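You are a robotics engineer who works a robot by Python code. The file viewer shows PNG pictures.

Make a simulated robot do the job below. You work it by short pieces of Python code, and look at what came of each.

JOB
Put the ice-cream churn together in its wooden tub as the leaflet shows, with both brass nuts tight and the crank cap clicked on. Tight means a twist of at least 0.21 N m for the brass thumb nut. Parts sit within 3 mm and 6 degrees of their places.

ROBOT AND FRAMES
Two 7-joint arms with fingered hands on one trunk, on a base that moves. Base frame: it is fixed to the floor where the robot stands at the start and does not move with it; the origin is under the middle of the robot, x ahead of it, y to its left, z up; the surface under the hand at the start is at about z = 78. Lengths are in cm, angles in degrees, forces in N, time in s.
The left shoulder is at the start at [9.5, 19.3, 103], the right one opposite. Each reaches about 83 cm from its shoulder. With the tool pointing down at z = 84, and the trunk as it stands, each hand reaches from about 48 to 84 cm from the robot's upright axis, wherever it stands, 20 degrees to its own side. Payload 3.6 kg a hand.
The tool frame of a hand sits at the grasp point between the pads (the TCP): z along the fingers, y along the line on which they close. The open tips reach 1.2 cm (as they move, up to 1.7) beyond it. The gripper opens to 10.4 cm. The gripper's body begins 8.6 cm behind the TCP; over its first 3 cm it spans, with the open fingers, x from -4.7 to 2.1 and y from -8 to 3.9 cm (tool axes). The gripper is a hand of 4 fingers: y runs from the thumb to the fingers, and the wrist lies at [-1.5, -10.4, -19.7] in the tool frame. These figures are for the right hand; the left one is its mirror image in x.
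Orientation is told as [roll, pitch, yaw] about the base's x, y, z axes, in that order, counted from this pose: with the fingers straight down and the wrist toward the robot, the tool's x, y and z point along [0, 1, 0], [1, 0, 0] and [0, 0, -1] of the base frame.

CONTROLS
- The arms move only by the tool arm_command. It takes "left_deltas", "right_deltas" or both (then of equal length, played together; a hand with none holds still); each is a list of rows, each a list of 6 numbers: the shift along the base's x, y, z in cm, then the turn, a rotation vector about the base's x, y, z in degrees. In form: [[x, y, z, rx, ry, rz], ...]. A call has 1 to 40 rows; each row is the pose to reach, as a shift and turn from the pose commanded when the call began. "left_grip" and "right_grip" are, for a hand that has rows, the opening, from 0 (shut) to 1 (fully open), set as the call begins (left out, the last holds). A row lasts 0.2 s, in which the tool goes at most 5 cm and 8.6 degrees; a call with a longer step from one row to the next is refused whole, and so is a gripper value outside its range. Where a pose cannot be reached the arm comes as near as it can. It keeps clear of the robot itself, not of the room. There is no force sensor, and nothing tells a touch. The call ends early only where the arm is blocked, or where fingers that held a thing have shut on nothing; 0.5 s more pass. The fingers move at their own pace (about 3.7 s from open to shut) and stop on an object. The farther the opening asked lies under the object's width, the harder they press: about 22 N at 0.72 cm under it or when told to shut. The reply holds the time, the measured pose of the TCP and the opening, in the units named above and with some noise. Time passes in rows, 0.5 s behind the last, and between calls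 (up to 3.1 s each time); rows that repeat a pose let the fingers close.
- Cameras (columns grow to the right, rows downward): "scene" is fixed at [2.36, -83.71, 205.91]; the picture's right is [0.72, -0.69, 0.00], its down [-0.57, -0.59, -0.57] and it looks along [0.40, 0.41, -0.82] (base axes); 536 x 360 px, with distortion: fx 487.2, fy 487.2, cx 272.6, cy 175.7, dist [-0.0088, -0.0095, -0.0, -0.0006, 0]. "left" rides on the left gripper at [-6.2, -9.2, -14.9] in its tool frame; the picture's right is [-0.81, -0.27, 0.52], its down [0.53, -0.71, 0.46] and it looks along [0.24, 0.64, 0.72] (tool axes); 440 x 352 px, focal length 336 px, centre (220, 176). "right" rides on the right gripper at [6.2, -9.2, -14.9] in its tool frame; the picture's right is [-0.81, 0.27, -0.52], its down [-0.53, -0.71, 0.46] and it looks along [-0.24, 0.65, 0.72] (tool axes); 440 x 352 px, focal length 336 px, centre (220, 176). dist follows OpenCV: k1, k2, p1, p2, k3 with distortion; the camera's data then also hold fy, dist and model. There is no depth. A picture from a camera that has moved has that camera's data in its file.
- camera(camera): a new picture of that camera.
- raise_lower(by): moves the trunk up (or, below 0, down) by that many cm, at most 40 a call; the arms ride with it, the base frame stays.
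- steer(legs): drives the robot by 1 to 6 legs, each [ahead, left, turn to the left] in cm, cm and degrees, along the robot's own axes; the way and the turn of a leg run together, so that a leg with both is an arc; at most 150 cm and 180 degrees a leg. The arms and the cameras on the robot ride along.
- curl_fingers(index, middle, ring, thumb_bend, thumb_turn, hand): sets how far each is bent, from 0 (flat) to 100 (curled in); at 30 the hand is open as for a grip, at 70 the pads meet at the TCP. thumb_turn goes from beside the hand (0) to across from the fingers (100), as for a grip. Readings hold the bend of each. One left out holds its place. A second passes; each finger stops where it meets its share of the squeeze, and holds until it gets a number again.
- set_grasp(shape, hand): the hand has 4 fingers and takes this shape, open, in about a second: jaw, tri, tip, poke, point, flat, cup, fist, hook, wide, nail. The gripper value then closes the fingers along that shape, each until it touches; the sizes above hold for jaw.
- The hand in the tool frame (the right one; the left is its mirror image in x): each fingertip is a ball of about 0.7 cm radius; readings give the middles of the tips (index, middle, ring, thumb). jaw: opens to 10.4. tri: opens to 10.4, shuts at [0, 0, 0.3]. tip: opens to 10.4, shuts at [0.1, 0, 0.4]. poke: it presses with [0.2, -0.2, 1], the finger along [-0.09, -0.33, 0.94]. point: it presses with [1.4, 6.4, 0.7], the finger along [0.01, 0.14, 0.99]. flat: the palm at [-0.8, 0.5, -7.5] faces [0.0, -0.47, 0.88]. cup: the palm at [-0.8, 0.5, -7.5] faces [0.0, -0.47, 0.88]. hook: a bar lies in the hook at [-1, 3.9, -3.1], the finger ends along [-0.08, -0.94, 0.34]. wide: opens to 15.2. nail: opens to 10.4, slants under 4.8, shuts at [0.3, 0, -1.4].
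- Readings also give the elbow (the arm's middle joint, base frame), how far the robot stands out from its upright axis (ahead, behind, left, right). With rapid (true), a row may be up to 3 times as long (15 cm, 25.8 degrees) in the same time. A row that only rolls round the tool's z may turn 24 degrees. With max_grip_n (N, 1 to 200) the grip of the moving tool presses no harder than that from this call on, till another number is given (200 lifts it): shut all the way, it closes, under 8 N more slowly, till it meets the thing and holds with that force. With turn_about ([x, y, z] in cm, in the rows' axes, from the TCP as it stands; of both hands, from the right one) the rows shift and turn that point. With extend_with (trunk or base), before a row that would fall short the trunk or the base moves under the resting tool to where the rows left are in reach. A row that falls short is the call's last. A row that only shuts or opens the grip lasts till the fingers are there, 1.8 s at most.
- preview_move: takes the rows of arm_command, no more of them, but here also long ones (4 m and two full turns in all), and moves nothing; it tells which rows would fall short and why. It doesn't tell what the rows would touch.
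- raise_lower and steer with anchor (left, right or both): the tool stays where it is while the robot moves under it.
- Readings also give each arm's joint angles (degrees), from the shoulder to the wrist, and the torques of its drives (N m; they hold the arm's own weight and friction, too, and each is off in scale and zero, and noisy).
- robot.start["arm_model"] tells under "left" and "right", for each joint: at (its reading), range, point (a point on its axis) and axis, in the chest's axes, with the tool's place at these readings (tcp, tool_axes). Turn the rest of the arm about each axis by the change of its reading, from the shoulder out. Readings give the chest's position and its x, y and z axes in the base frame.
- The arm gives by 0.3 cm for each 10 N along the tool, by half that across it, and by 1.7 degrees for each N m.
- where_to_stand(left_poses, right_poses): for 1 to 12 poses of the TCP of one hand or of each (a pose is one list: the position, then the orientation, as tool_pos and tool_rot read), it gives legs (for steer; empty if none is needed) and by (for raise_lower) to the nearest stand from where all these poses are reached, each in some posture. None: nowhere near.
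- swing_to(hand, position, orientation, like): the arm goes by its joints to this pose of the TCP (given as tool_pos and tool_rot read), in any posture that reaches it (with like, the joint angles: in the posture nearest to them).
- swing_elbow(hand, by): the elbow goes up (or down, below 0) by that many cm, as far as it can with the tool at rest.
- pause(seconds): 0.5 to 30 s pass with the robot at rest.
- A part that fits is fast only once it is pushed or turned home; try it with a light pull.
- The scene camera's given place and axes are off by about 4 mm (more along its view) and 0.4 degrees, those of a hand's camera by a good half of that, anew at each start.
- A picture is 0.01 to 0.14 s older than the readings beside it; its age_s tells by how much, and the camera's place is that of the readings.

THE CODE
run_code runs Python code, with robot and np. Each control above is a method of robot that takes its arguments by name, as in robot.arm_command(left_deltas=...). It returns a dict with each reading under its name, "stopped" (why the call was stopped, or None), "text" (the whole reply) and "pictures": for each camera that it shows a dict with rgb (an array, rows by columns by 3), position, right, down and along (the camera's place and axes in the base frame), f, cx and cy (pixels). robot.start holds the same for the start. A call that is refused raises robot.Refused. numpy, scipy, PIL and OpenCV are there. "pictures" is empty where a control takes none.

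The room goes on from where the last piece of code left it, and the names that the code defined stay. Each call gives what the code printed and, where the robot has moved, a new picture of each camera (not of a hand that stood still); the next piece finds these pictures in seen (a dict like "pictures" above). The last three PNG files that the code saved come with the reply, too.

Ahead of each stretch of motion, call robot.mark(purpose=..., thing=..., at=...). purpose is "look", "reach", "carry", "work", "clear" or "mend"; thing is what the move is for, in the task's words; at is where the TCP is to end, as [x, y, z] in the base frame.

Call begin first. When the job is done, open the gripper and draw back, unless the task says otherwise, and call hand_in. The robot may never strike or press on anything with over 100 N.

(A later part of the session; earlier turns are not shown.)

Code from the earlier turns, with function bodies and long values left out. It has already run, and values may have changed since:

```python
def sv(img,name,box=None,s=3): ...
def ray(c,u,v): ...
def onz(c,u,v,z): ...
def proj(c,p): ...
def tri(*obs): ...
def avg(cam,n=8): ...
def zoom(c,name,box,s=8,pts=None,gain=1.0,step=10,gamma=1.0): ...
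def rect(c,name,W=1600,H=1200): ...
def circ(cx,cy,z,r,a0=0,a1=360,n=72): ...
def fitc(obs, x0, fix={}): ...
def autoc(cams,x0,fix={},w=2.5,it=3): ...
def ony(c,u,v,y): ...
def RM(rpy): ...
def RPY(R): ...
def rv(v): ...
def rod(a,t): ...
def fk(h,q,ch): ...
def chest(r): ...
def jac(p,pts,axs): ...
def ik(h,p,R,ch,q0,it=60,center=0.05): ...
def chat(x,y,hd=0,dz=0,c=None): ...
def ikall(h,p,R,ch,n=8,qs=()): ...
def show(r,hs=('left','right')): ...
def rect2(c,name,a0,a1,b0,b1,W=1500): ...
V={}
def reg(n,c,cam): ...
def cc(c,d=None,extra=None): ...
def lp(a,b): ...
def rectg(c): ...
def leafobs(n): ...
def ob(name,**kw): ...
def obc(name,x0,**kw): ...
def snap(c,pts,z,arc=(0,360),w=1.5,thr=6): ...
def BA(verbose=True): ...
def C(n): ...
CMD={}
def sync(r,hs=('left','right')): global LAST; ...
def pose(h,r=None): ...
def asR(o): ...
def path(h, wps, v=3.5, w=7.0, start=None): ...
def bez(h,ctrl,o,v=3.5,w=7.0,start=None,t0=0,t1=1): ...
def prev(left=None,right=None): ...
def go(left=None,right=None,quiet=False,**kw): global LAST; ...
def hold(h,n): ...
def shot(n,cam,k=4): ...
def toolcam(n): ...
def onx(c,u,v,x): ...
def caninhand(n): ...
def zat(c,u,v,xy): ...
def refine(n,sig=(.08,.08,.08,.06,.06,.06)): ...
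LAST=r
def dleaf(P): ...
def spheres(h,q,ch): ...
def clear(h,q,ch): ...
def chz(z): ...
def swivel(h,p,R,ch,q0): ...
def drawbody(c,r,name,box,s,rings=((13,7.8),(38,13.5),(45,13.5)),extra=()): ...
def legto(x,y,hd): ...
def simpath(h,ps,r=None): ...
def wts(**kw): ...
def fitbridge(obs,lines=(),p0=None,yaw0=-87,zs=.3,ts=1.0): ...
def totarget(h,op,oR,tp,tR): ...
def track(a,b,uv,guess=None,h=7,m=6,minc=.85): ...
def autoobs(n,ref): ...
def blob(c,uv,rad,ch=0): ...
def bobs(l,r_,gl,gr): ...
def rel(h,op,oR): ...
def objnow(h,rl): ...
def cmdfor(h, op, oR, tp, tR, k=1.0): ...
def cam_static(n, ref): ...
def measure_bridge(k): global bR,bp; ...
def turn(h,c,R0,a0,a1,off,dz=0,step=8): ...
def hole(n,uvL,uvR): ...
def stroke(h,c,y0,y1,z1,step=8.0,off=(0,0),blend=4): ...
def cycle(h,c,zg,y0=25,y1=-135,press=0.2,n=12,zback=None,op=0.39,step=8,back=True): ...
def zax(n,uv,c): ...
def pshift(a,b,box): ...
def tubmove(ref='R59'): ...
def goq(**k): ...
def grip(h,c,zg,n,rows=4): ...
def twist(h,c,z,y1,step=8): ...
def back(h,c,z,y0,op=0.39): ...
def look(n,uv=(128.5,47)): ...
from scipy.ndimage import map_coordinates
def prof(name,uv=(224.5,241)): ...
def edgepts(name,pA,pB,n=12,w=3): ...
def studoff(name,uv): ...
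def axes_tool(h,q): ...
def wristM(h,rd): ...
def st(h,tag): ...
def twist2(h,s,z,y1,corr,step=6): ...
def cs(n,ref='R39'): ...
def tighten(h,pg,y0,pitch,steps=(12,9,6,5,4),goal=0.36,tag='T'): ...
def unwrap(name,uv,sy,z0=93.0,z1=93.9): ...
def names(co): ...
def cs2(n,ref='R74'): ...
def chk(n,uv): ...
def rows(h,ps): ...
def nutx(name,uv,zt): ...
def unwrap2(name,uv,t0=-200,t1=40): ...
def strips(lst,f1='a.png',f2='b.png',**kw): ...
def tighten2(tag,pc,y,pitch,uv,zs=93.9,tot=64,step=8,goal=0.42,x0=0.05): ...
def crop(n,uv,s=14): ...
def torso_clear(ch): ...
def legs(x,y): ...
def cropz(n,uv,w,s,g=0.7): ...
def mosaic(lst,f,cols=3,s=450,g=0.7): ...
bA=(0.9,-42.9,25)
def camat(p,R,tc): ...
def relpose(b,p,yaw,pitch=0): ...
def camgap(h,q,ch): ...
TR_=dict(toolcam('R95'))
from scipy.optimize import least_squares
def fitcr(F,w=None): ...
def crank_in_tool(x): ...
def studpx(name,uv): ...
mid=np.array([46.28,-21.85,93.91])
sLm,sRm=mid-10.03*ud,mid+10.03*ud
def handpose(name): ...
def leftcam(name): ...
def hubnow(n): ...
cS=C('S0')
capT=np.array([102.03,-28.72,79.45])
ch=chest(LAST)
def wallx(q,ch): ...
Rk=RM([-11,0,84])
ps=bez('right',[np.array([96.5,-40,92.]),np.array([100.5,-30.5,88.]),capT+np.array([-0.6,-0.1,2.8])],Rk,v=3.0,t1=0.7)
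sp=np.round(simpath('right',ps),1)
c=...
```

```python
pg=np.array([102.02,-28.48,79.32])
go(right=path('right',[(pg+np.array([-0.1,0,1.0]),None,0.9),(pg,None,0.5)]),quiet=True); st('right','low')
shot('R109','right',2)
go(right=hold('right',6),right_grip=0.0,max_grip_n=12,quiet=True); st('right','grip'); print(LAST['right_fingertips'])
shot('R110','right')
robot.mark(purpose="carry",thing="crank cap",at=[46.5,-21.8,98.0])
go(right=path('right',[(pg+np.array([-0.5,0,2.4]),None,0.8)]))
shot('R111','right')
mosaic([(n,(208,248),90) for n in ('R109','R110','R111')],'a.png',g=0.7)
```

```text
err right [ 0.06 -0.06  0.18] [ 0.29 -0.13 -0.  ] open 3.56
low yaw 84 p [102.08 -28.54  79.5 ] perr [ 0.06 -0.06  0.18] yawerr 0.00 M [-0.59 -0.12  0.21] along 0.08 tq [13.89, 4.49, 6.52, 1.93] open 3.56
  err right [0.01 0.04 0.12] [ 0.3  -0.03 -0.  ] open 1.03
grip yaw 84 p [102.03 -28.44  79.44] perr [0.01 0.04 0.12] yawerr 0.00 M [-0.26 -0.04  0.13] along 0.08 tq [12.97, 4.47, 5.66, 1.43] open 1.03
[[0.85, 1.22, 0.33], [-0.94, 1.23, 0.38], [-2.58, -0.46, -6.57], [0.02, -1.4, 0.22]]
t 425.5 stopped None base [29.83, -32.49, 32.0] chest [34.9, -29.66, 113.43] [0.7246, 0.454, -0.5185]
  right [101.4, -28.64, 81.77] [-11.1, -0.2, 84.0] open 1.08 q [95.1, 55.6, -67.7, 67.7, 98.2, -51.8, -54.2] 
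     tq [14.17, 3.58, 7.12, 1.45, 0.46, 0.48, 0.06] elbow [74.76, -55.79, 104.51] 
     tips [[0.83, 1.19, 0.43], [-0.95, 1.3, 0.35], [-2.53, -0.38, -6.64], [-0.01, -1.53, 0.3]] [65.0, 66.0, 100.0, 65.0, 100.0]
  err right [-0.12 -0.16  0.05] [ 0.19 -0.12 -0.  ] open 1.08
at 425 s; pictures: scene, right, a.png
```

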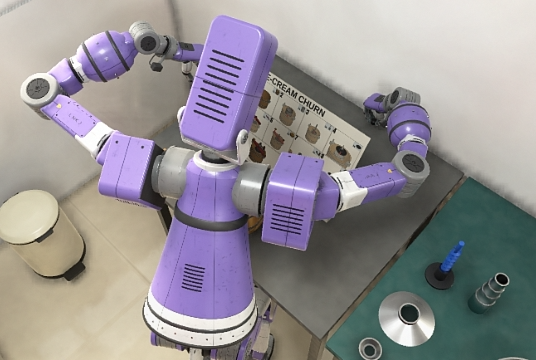

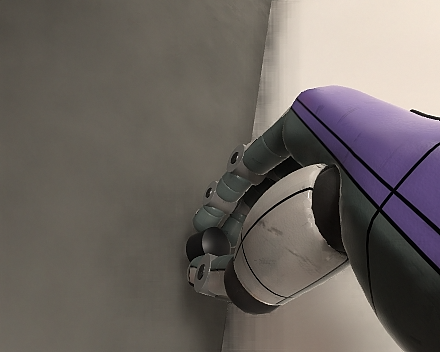

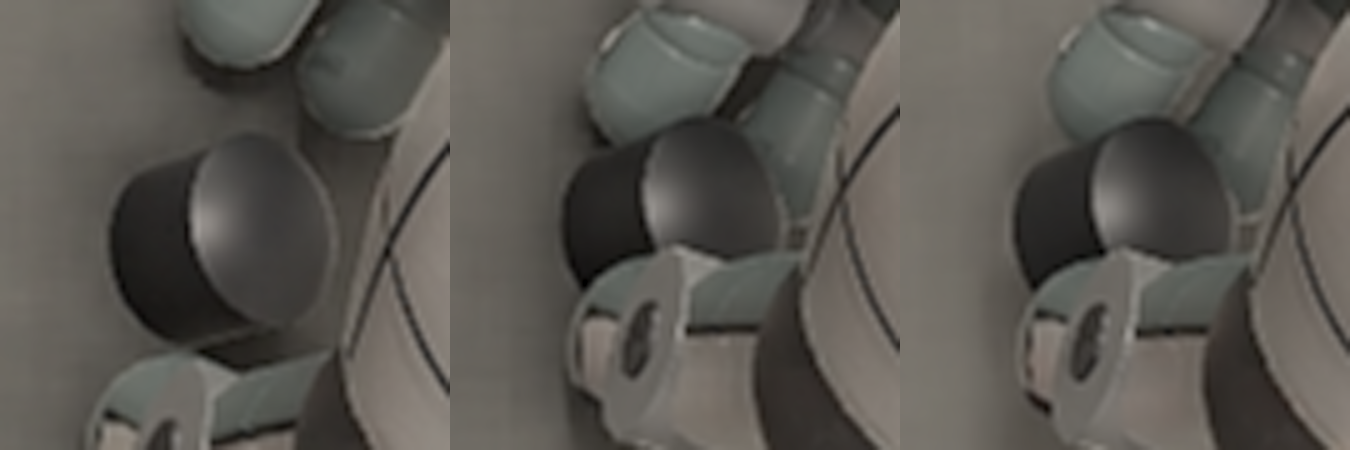

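```python
p0,R0=CMD['right']
ps=bez('right',[np.array([100,-31,88.]),np.array([96,-41,93.]),np.array([93.5,-45.5,102.])],RM([-11,0,68]),v=3.3,t0=0.3)
sp=np.round(simpath('right',ps),1); print(sp[:,-2:].T, prev(right=ps).split('\n')[0])
robot.mark(purpose="carry",thing="crank cap",at=[46.5,-21.8,98.0])
go(right=ps,quiet=True)
b0=LAST['robot x, y, heading']; q=np.array(LAST['right_joint angles'])
cl=[round(clear('right',q,chat(*(np.array(b0)+(np.array(bA)-np.array(b0))*t),c=chz(113.4)))[0],1) for t in np.linspace(0,1,12)]; print(cl)
if min(cl)>3.5:
    r=robot.steer(legs=[[float(v) for v in legto(*bA)]]); sync(r); show(r)
shot('R112','right');shot('L112','left')
mosaic([(n,(208,248),90) for n in ('R110','R111','R112')],'a.png',g=0.7)
```

```text
[[ 4.8  5.8  6.7  7.1  6.2  6.3  7.2  8.8 10.9 12. ]
 [ 1.7  2.7  3.7  4.7  5.7  6.7  7.7  8.6  9.4  9.8]] every row is in reach
  err right [ 0.02  0.15 -0.06] [-0.09  0.04 -0.  ] open 1.05
[11.7, 10.7, 8.6, 7.1, 5.8, 5.8, 7.1, 9.0, 11.2, 13.6, 16.1, 18.8]
t 430.3 stopped None base [1.2, -42.75, 25.0] chest [6.72, -40.41, 113.44] [0.774, 0.3633, -0.5186]
  left [36.39, -7.77, 104.59] [0.0, -10.1, -31.6] open 4.45 q [145.0, 72.2, -98.1, 119.0, 112.0, -52.9, -11.6] 
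     tq [8.22, -2.68, 9.78, -1.93, 0.19, 0.52, 0.07] elbow [-1.73, 8.7, 116.75] 
     tips [[-0.87, 2.92, 0.39], [0.9, 2.89, 0.42], [2.5, -0.72, -5.61], [0.09, -2.96, 0.21]] [53.0, 53.0, 95.0, 51.0, 100.0]
  right [63.07, -62.89, 101.75] [-11.0, 0.0, 61.2] open 1.05 q [104.6, 91.3, -57.0, 100.5, 101.4, -68.5, -30.4] 
     tq [7.22, 3.72, 7.8, 0.37, 0.22, 0.75, 0.09] elbow [31.51, -84.47, 113.57] 
     tips [[0.89, 1.15, 0.4], [-0.95, 1.3, 0.35], [-2.53, -0.38, -6.64], [-0.01, -1.53, 0.3]] [66.0, 65.0, 100.0, 65.0, 100.0]
at 430 s; pictures: scene, right, left, a.png
```

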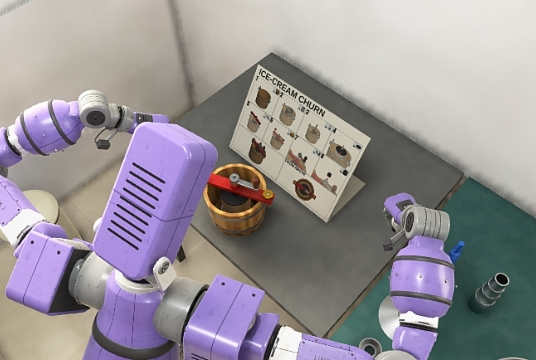

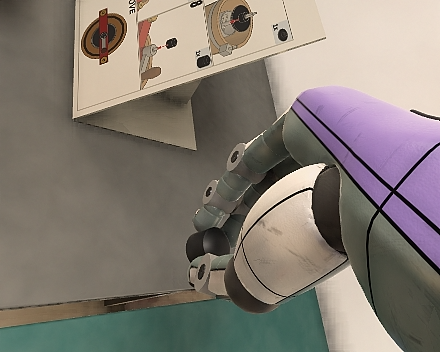

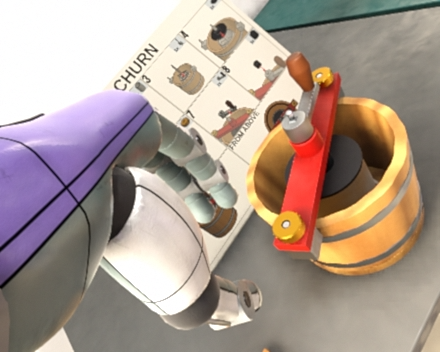

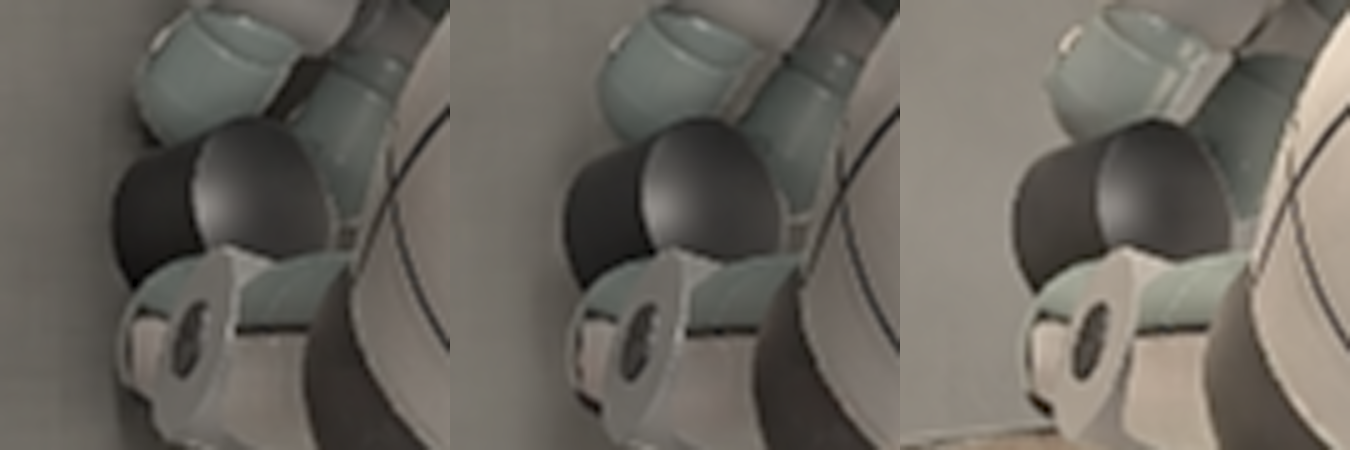

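```python
R110=pose('right',V['R110']['read'])[1]; ax0=R110.T@np.array([0,0,1.0]); print(ax0)
def capcirc(x,h,a,r=1.0):
    ax=ax0+np.array([x[3],x[4],0]); ax/=np.linalg.norm(ax); e1=np.cross([0,1,0],ax); e1/=np.linalg.norm(e1); e2=np.cross(ax,e1)
    return np.array([x[:3]-h*ax+r*(np.cos(t)*e1+np.sin(t)*e2) for t in np.radians(a)]),ax
def fitcap(name,x0,show_=None,zfix=0.0):
    im=np.asarray(V[name]['rgb'],float).mean(2); im=np.sqrt(np.clip(im,1,None)); x=np.array(x0,float)
    for it,w in enumerate((2.0,1.2,1.0)):
        obs=[]
        for h in (0,1.37):
            a=np.arange(0,360,6.); P,_=capcirc(x,h,a); uv=np.array([proj(TR_,p) for p in P]); cen=uv.mean(0)
            for i in range(len(a)):
                t=uv[(i+1)%len(a)]-uv[i-1]; n=np.array([t[1],-t[0]]); n/=np.linalg.norm(n); n*=np.sign(n@(uv[i]-cen))
                if h==0 and not(uv[i][1]<247 and (n[0]<-0.45 or n[0]>0.8 or n[1]<-0.93)): continue
                if h>0 and not(n@np.array([-0.93,0.37])>0.25 and uv[i][1]<256): continue
                s=np.arange(-w,w+.01,0.1); pr=map_coordinates(im,[uv[i][1]+s*n[1],uv[i][0]+s*n[0]],order=3); g=np.abs(np.gradient(pr)); k=np.argmax(g)
                if 0<k<len(s)-1: obs.append((h,a[i],uv[i]+n*s[k],n))
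        def res(x): return np.r_[[(proj(TR_,capcirc(x,h,[a])[0][0])-q)@n for h,a,q,n in obs],(x[2]-zfix)/0.01]
        s=least_squares(res,x,loss='soft_l1',f_scale=0.3); x=s.x
    print(name,x.round(3),len(obs),np.sqrt(np.mean(s.fun**2)).round(2))
    if show_: zoom(V[name],show_,(175,215,245,275),14,gamma=0.7,pts=[proj(TR_,p) for h in (0,1.37) for p in capcirc(x,h,np.arange(0,360,10))[0]])
    return x
x0=np.r_[onz(TR_,215,244,0.0),0,0]
xa=fitcap('R110',x0); xb=fitcap('R112',x0,'a.png')
ch=chest(LAST); ql=np.array(LAST['left_joint angles']); Pl,rl_=spheres('left',ql,ch)
for psi in (22,30,40,50):
    p=np.array([46.5,-21.8,98.0]); R=RM([-11,0,psi]); o=ik('right',p,R,ch,np.array([124,24,-80,115,59,-100,87.]))
    Pr,rr_=spheres('right',o[0],ch)
    print(psi,o[0].round(),'gap',(np.linalg.norm(np.array(Pl)[:,None]-np.array(Pr)[None],axis=2)-np.array(rl_)[:,None]-np.array(rr_)[None]).min().round(1),[[proj(camat(p+[0,0,dz],R,TR_),s_).round() for s_ in (sLm,sRm)] for dz in (0,2.5)])
```

```text
[-0.19  0.01 -0.98]
R110 [-0.08 -0.02  0.   -0.01  0.05] 35 0.37
R112 [-0.11 -0.04  0.   -0.05  0.02] 36 0.29
22 [ 141.   17. -101.  110.   70.  -92.   92.] gap 3.9 [[array([  7., 163.]), array([277., 326.])], [array([ -4., 181.]), array([252., 328.])]]
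30 [138.  20. -98. 113.  66. -90.  85.] gap 5.8 [[array([ 26., 144.]), array([273., 346.])], [array([ 14., 162.]), array([247., 346.])]]
40 [134.  24. -94. 115.  63. -87.  74.] gap 8.1 [[array([ 51., 126.]), array([265., 371.])], [array([ 37., 145.]), array([239., 369.])]]
50 [130.  28. -89. 117.  61. -84.  63.] gap 8.6 [[array([ 77., 115.]), array([254., 395.])], [array([ 62., 133.]), array([226., 392.])]]
at 430 s; pictures: a.png
```

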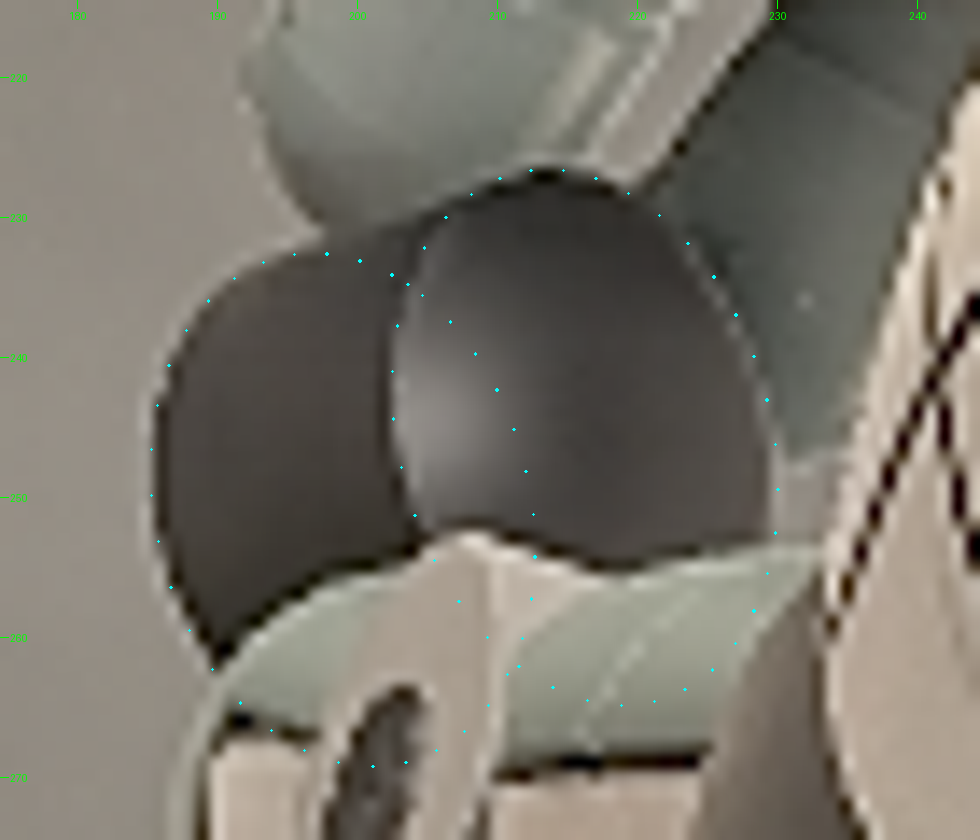

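```python
xc=np.array([-0.10,-0.04,0,-0.035,0.005]); axc=capcirc(xc,0,[0])[1]; cb=xc[:3]-1.37*axc
Rk=RM([-11,0,28]); a=Rk@axc; Rk=rv(np.degrees(np.cross(a,[0,0,1])))@Rk; print(RPY(Rk),cb)
pt=np.array([46.38,-21.91,98.8])-Rk@cb
ps=bez('right',[np.array([54,-46,108.]),pt+np.array([0,-1,8.5]),pt],Rk,t1=0.85)
print(np.array([np.r_[p,RPY(R)[2]] for p,R in ps]).round(1)[-6:]); pv=prev(right=ps+[(pt-[0,0,2.6],Rk)]); print(pv.split('\n')[0])
robot.mark(purpose="carry",thing="crank cap",at=[round(float(v),2) for v in pt-[0,0,2.2]])
if pv.startswith('every'):
    go(right=ps)
    shot('L113','left');shot('R113','right')
    zoom(V['R113'],'a.png',(150,215,245,295),13,gamma=0.8)
    zoom(V['L113'],'b.png',(255,75,325,145),13,gamma=0.8)
```

```text
[-12.95  -0.58  28.01] [ 0.21 -0.05  1.34]
[[ 50.4 -33.9 106.4  34.7]
 [ 49.2 -30.7 106.   31.9]
 [ 48.2 -27.6 105.3  29.1]
 [ 47.2 -24.6 104.1  28. ]
 [ 46.5 -22.3 101.8  28. ]
 [ 46.4 -21.8 100.1  28. ]]
every row is in reach
t 433.6 stopped None base [1.16, -42.77, 25.0] chest [6.74, -40.26, 113.34] [0.7734, 0.363, -0.5197]
  right [46.21, -22.08, 100.22] [-12.9, -0.4, 28.0] open 0.92 q [136.3, 18.9, -91.5, 111.7, 66.4, -98.4, 83.0] 
     tq [13.84, 0.41, 7.01, -0.97, -0.71, -0.03, 0.12] elbow [46.26, -51.32, 119.95] 
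     tips [[0.87, 1.11, 0.52], [-0.79, 1.27, 0.43], [-2.53, -0.38, -6.64], [-0.01, -1.53, 0.3]] [65.0, 65.0, 100.0, 65.0, 100.0]
  err right [-0.16 -0.27  0.07] [-0.04  0.19 -0.01] open 0.92
at 434 s; pictures: scene, right, a.png, b.png
```

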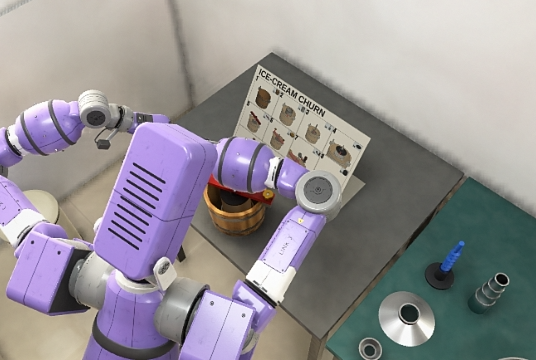

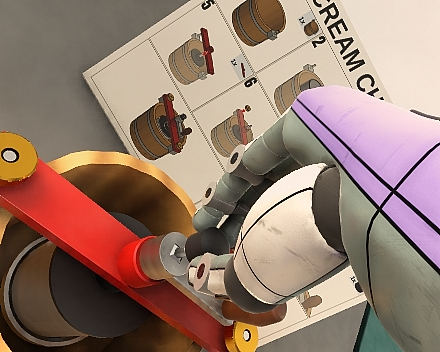

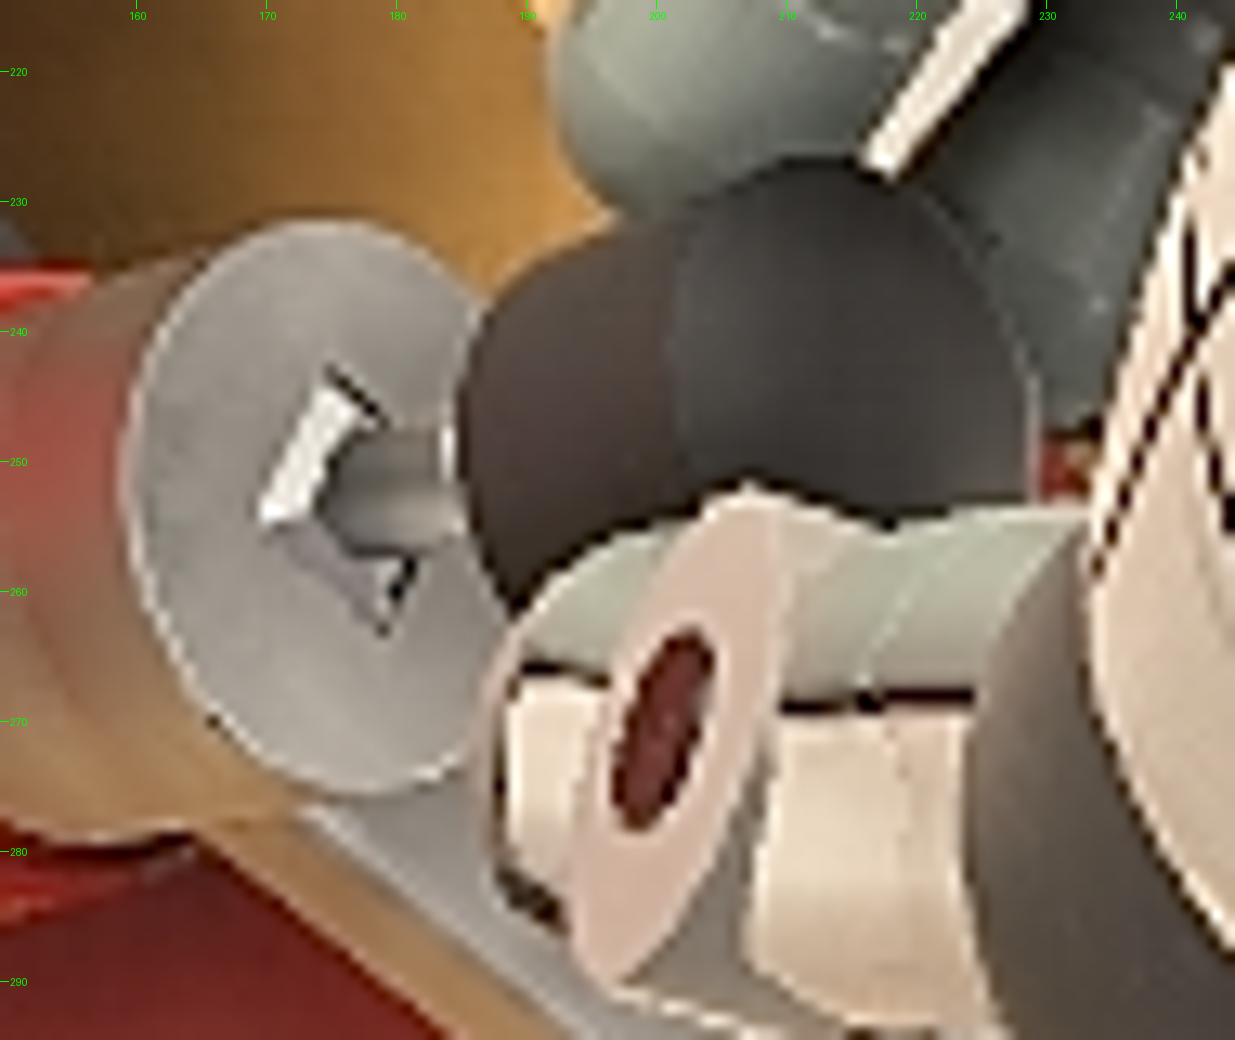

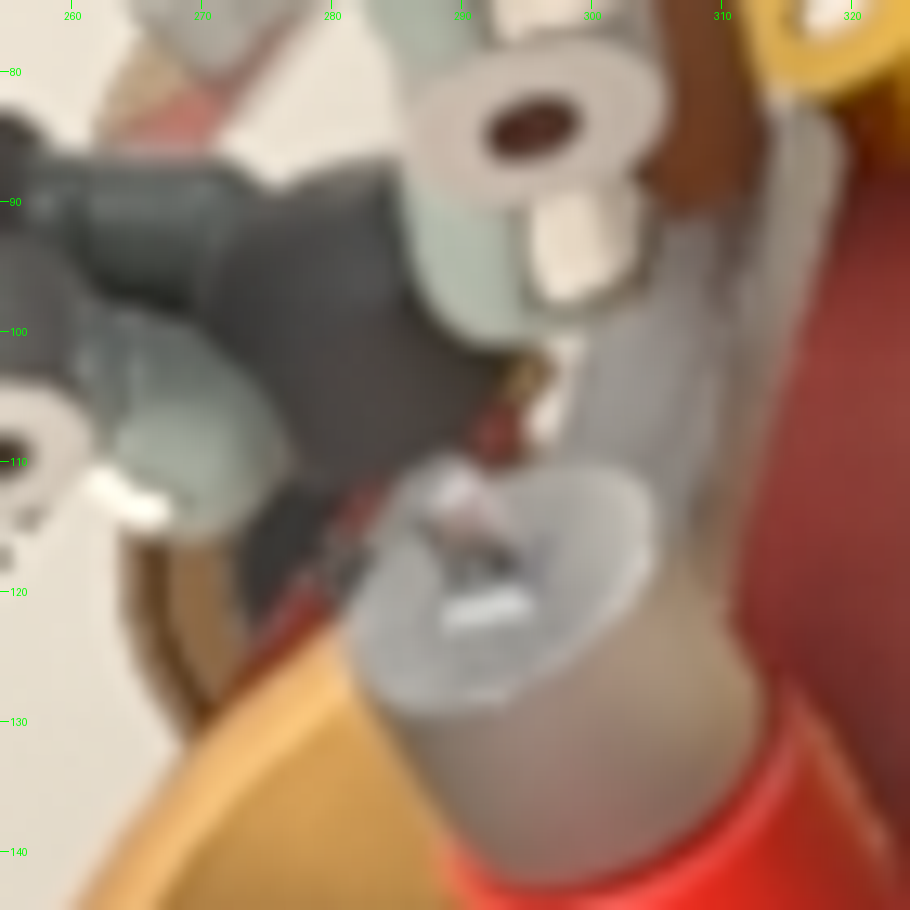

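```python
p,R,x,a,b=handpose('R113'); c=camat(p,R,TR_); print(p,x,a,b)
sqc=(onz(c,174.7,243.2,96.6)+onz(c,178.9,263.3,96.6))/2; print('square',sqc,'hub',onz(c,176.0,253.5,96.62))
x113=fitcap('R113',xb); ax=capcirc(x113,0,[0])[1]; cb=x113[:3]-1.37*ax
print('cap bottom',p+R@cb,'axis',R@ax)
def leftcam2(name,ref='L112'):
    c0=C(ref); a=studpx(name,proj(c0,sLm)); b=proj(c0,sRm); b=b+(a-proj(c0,sLm))
    im=np.asarray(V[name]['rgb'],np.float32)[...,2]
    for it in range(3):
        yy,xx=np.mgrid[int(b[1])-6:int(b[1])+8,int(b[0])-6:int(b[0])+8]; p=im[yy,xx]; k=(xx-b[0])**2+(yy-b[1])**2<20; m=np.clip(p-0.5*p[k].max(),0,None)*k
        b=np.array([(m*xx).sum(),(m*yy).sum()])/m.sum()
    def mk(x):
        c=dict(c0); Rz=rv([0,0,x[3]]); c['position']=mid+Rz@(np.array(c0['position'])-mid)+x[:3]
        for k in ('right','down','along'): c[k]=Rz@np.array(c0[k])
        return c
    x=least_squares(lambda x:np.r_[proj(mk(x),sLm)-a,proj(mk(x),sRm)-b,x[:3]*1.0,x[3]*0.5],np.zeros(4)).x
    return mk(x),x
cL,x=leftcam2('L113'); print(x,'hub L',onz(cL,292.8,119.8,96.62),'pin L',onz(cL,289.3,112.6,97.75))
def overlay(nL,nR,xcap,f='b.png'):
    p,R,*_=handpose(nR); cL,_=leftcam2(nL)
    zoom(V[nL],f,(260,80,320,140),15,gamma=0.6,pts=[proj(cL,p+R@q) for h in (0,1.37) for q in capcirc(xcap,h,np.arange(0,360,15))[0]]+[proj(cL,q) for q in circ(sqc[0],sqc[1],96.62,1.3,n=24)])
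overlay('L113','R113',x113)
zoom(V['R113'],'a.png',(150,215,245,295),13,gamma=0.7,pts=[proj(TR_,q) for h in (0,1.37) for q in capcirc(x113,h,np.arange(0,360,15))[0]]+[proj(c,q) for q in circ(sqc[0],sqc[1],96.62,1.3,n=24)])
```

```text
[ 46.24 -22.07 100.3 ] [ 0.03  0.01  0.08 -0.2 ] [  9.26 155.41] [245.52 334.94]
square [ 46.57 -22.06  96.6 ] hub [ 46.5  -22.04  96.62]
R113 [-0.05 -0.05  0.   -0.01  0.05] 37 0.33
cap bottom [ 46.18 -22.19  98.94] axis [0.03 0.04 1.  ]
[ 0.25 -0.06  0.08 -0.08] hub L [ 46.55 -22.05  96.62] pin L [ 46.34 -22.01  97.75]
at 434 s; pictures: b.png, a.png
```

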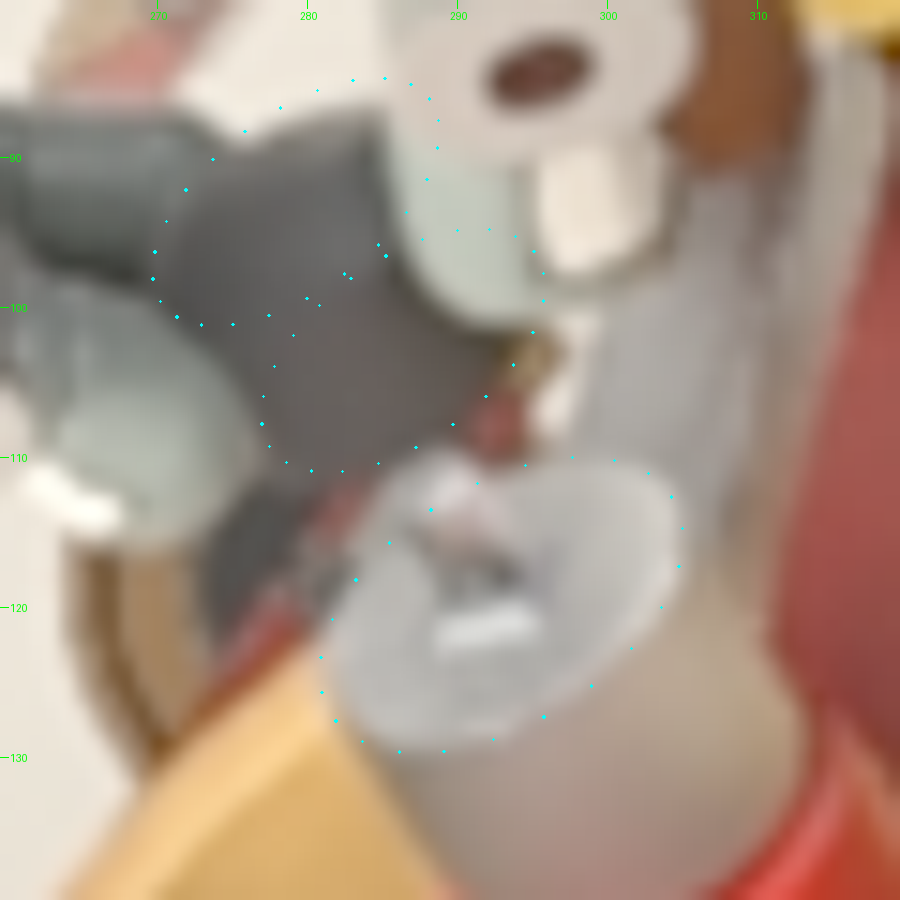

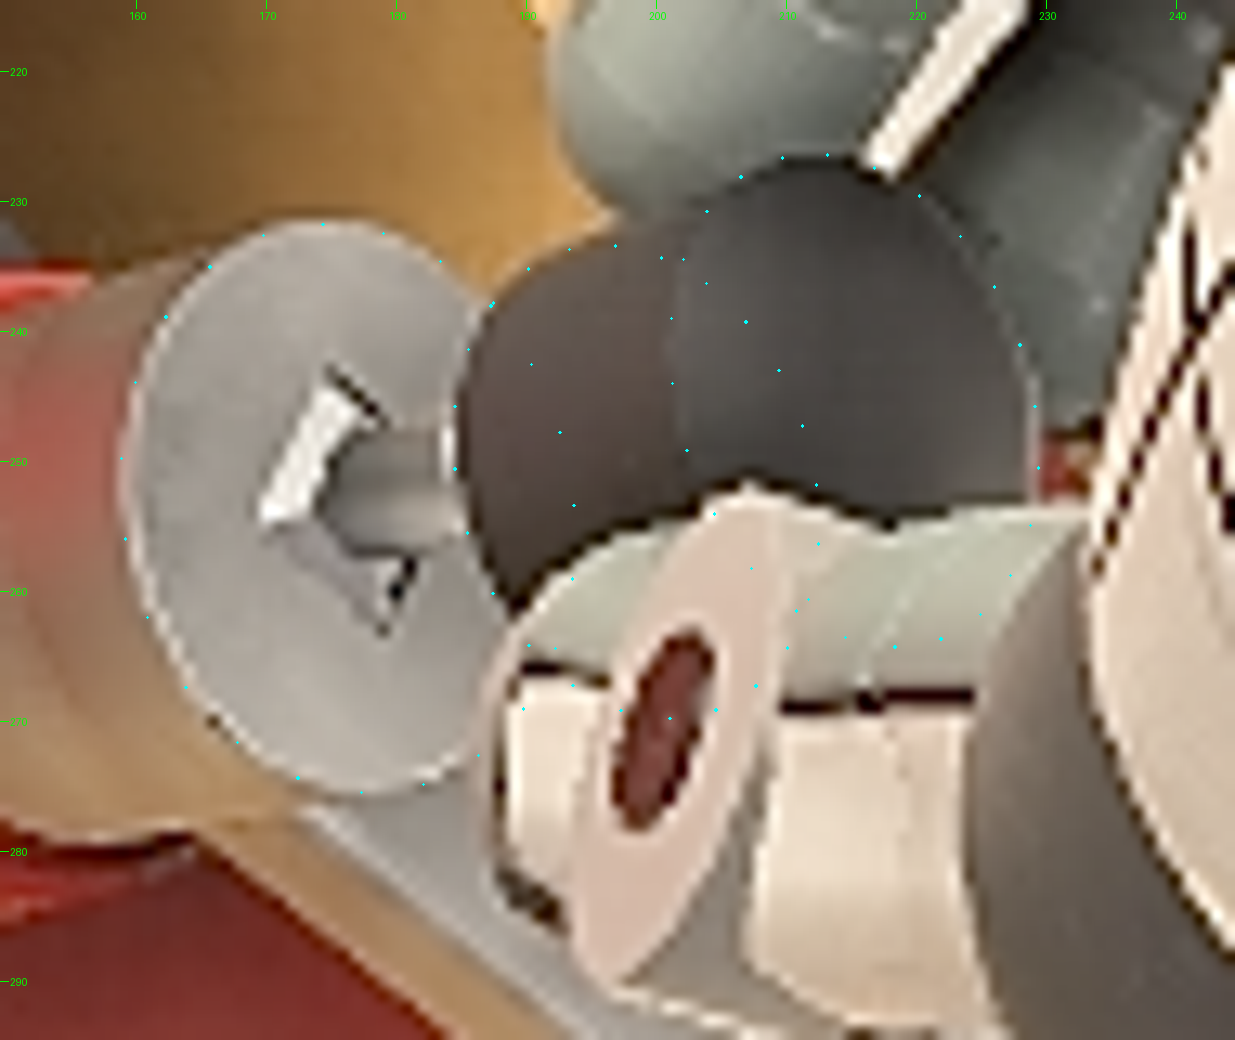

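```python
PIN=np.array([46.42,-21.98])
p0,R0=CMD['right']; R1=RM([-11.7,-0.5,28]); cbm=cb+np.array([0,0,0.0])
p1=p0+R0@cb-R1@cb+np.array([0.04,0.03,-0.55])
goq(right=[((p0+p1)/2,RM([-12.3,-0.55,28])),(p1,R1)]); st('right','low')
def capnow(n,xprev):
    shot('R%d'%n,'right'); shot('L%d'%n,'left')
    p,R,*_=handpose('R%d'%n); x=fitcap('R%d'%n,xprev,zfix=0.07); ax=capcirc(x,0,[0])[1]; P=p+R@(x[:3]-1.37*ax)
    print('hand',p.round(2),'cap bottom',P.round(2),'off',(PIN-P[:2]).round(2),'axis',(R@ax).round(3)); return x,P
xk,P=capnow(114,x113)
overlay('L114','R114',xk)
zoom(V['R114'],'a.png',(150,215,245,295),12,gamma=0.7)
```

```text
low yaw 28 p [ 46.52 -22.06  99.62] perr [ 0.09 -0.26  0.02] yawerr 0.00 M [-0.61 -0.    0.08] along 0.03 tq [13.88, -0.68, 7.56, -1.01] open 0.92
R114 [-0.07 -0.01  0.07 -0.01  0.06] 36 0.31
hand [ 46.45 -22.11  99.65] cap bottom [ 46.42 -22.22  98.23] off [0.   0.24] axis [0.05 0.03 1.  ]
at 434 s; pictures: scene, right, b.png, a.png
```

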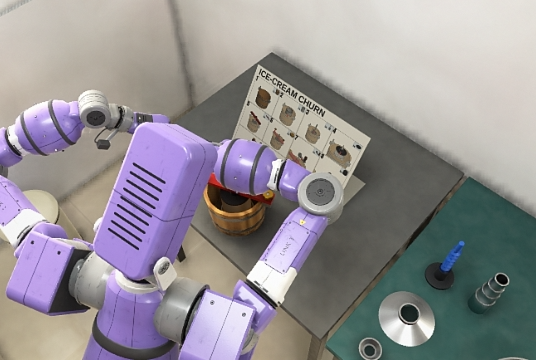

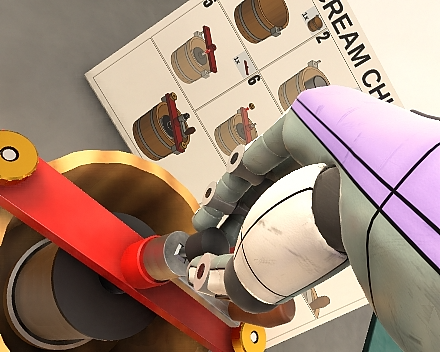

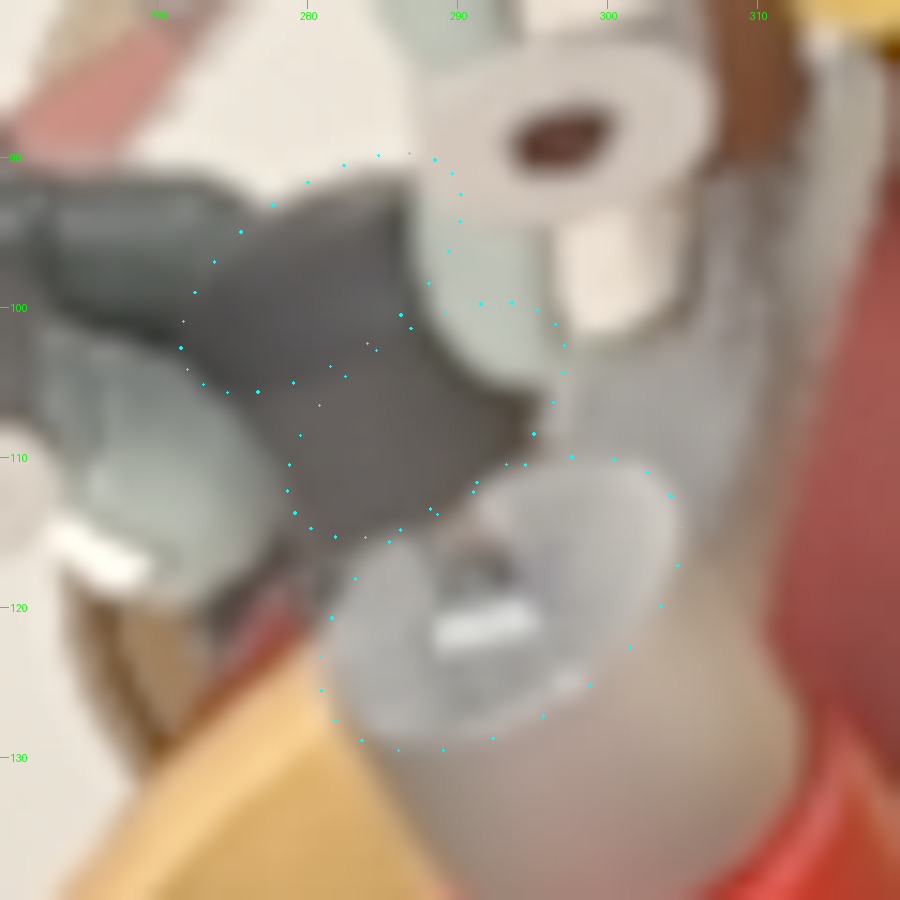

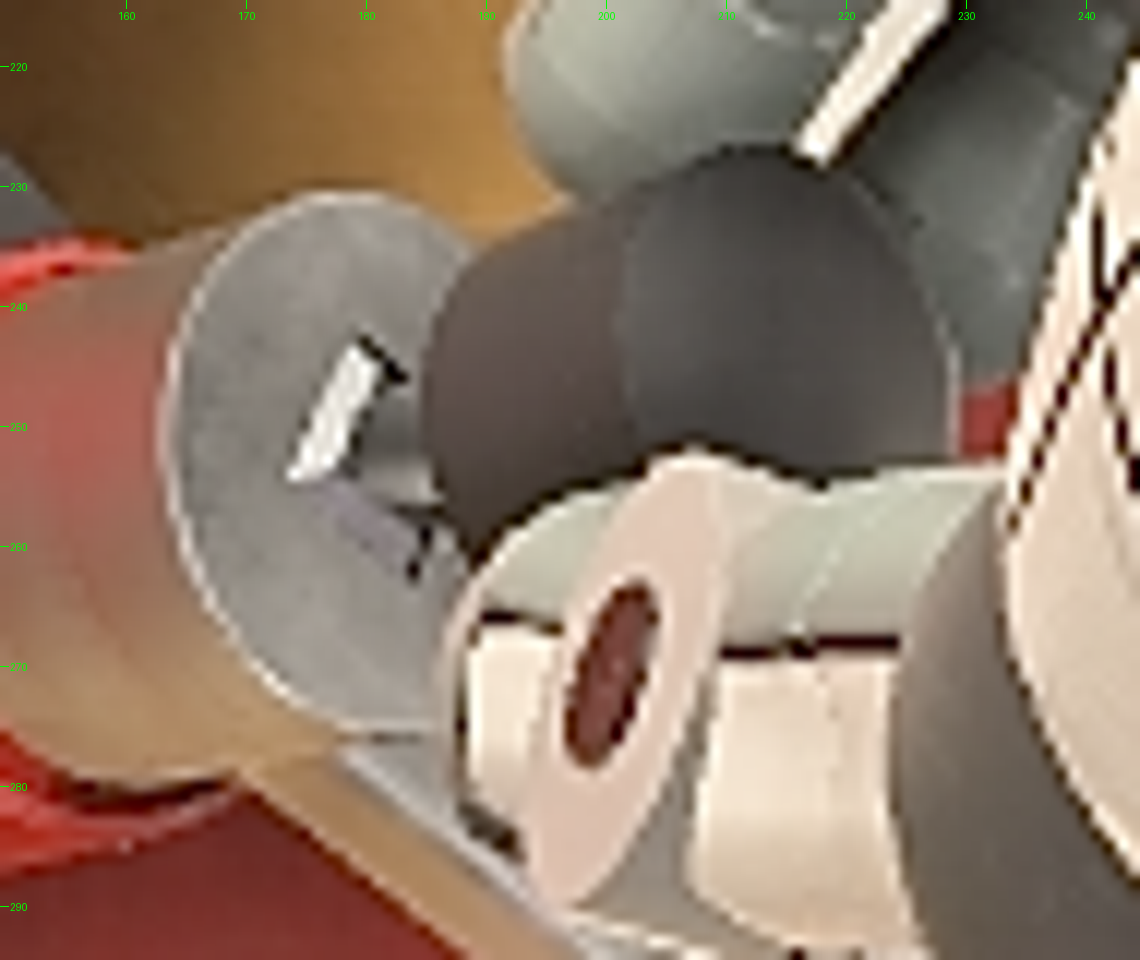

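```python
p0,R0=CMD['right']
goq(right=[(p0+np.array([0,0.16,-0.2]),R0)],right_grip=0.0,max_grip_n=18); st('right','low'); xk,P=capnow(115,xk); n=115
if np.linalg.norm(PIN-P[:2])<0.08:
    p0,R0=CMD['right']; d=np.r_[PIN-P[:2],0]*0.6
    goq(right=[(p0+d+np.array([0,0,z]),R0) for z in (-0.15,-0.35,-0.55,-0.7)]); st('right','low'); xk,P=capnow(116,xk); n=116
overlay('L%d'%n,'R%d'%n,xk)
zoom(V['R%d'%n],'a.png',(150,215,245,295),12,gamma=0.7)
```

```text
low yaw 28 p [ 46.2  -21.73  99.35] perr [-0.23 -0.09 -0.05] yawerr -0.10 M [-0.63 -0.02  0.17] along 0.10 tq [14.1, -0.11, 7.06, -1.02] open 1.06
R115 [-0.12  0.02  0.07 -0.04  0.07] 37 0.3
hand [ 46.32 -21.81  99.44] cap bottom [ 46.29 -21.94  98.03] off [ 0.13 -0.04] axis [0.07 0.02 1.  ]
at 435 s; pictures: scene, b.png, a.png
```

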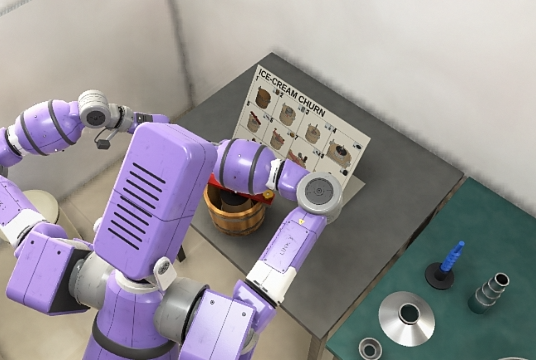

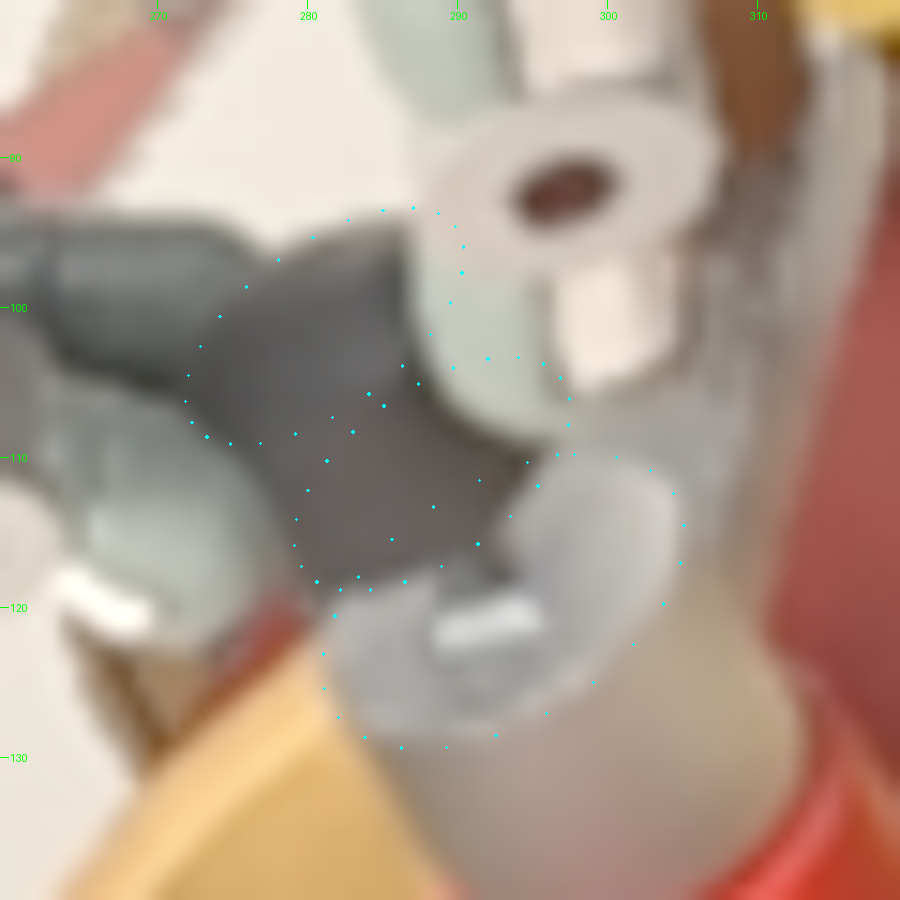

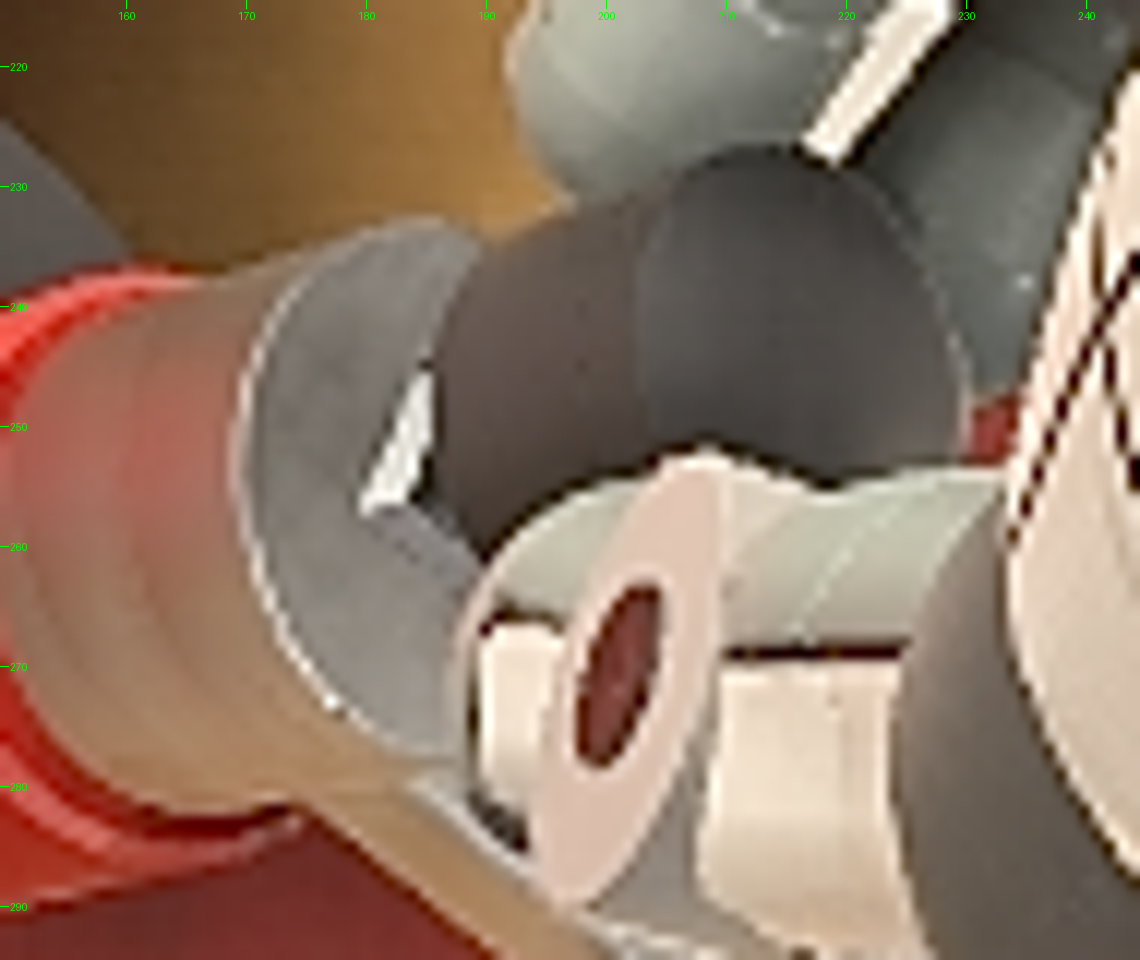

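```python
print(pose('right',V['R109']['read'])[1].T@[0,0,1])
x9=fitcap('R109',np.r_[onz(TR_,215.5,248.5,0.07),0,0],'a.png',zfix=0.07)
x10=fitcap('R110',x0,'b.png',zfix=0.03)
x15=fitcap('R115',xk,'c.png',zfix=0.07)
```

```text
[-0.19  0.01 -0.98]
R109 [-0.16 -0.17  0.07 -0.01 -0.02] 34 0.21
R110 [-0.09 -0.    0.03 -0.01  0.05] 35 0.34
R115 [-0.12  0.02  0.07 -0.04  0.07] 37 0.3
at 435 s; pictures: a.png, b.png, c.png
```

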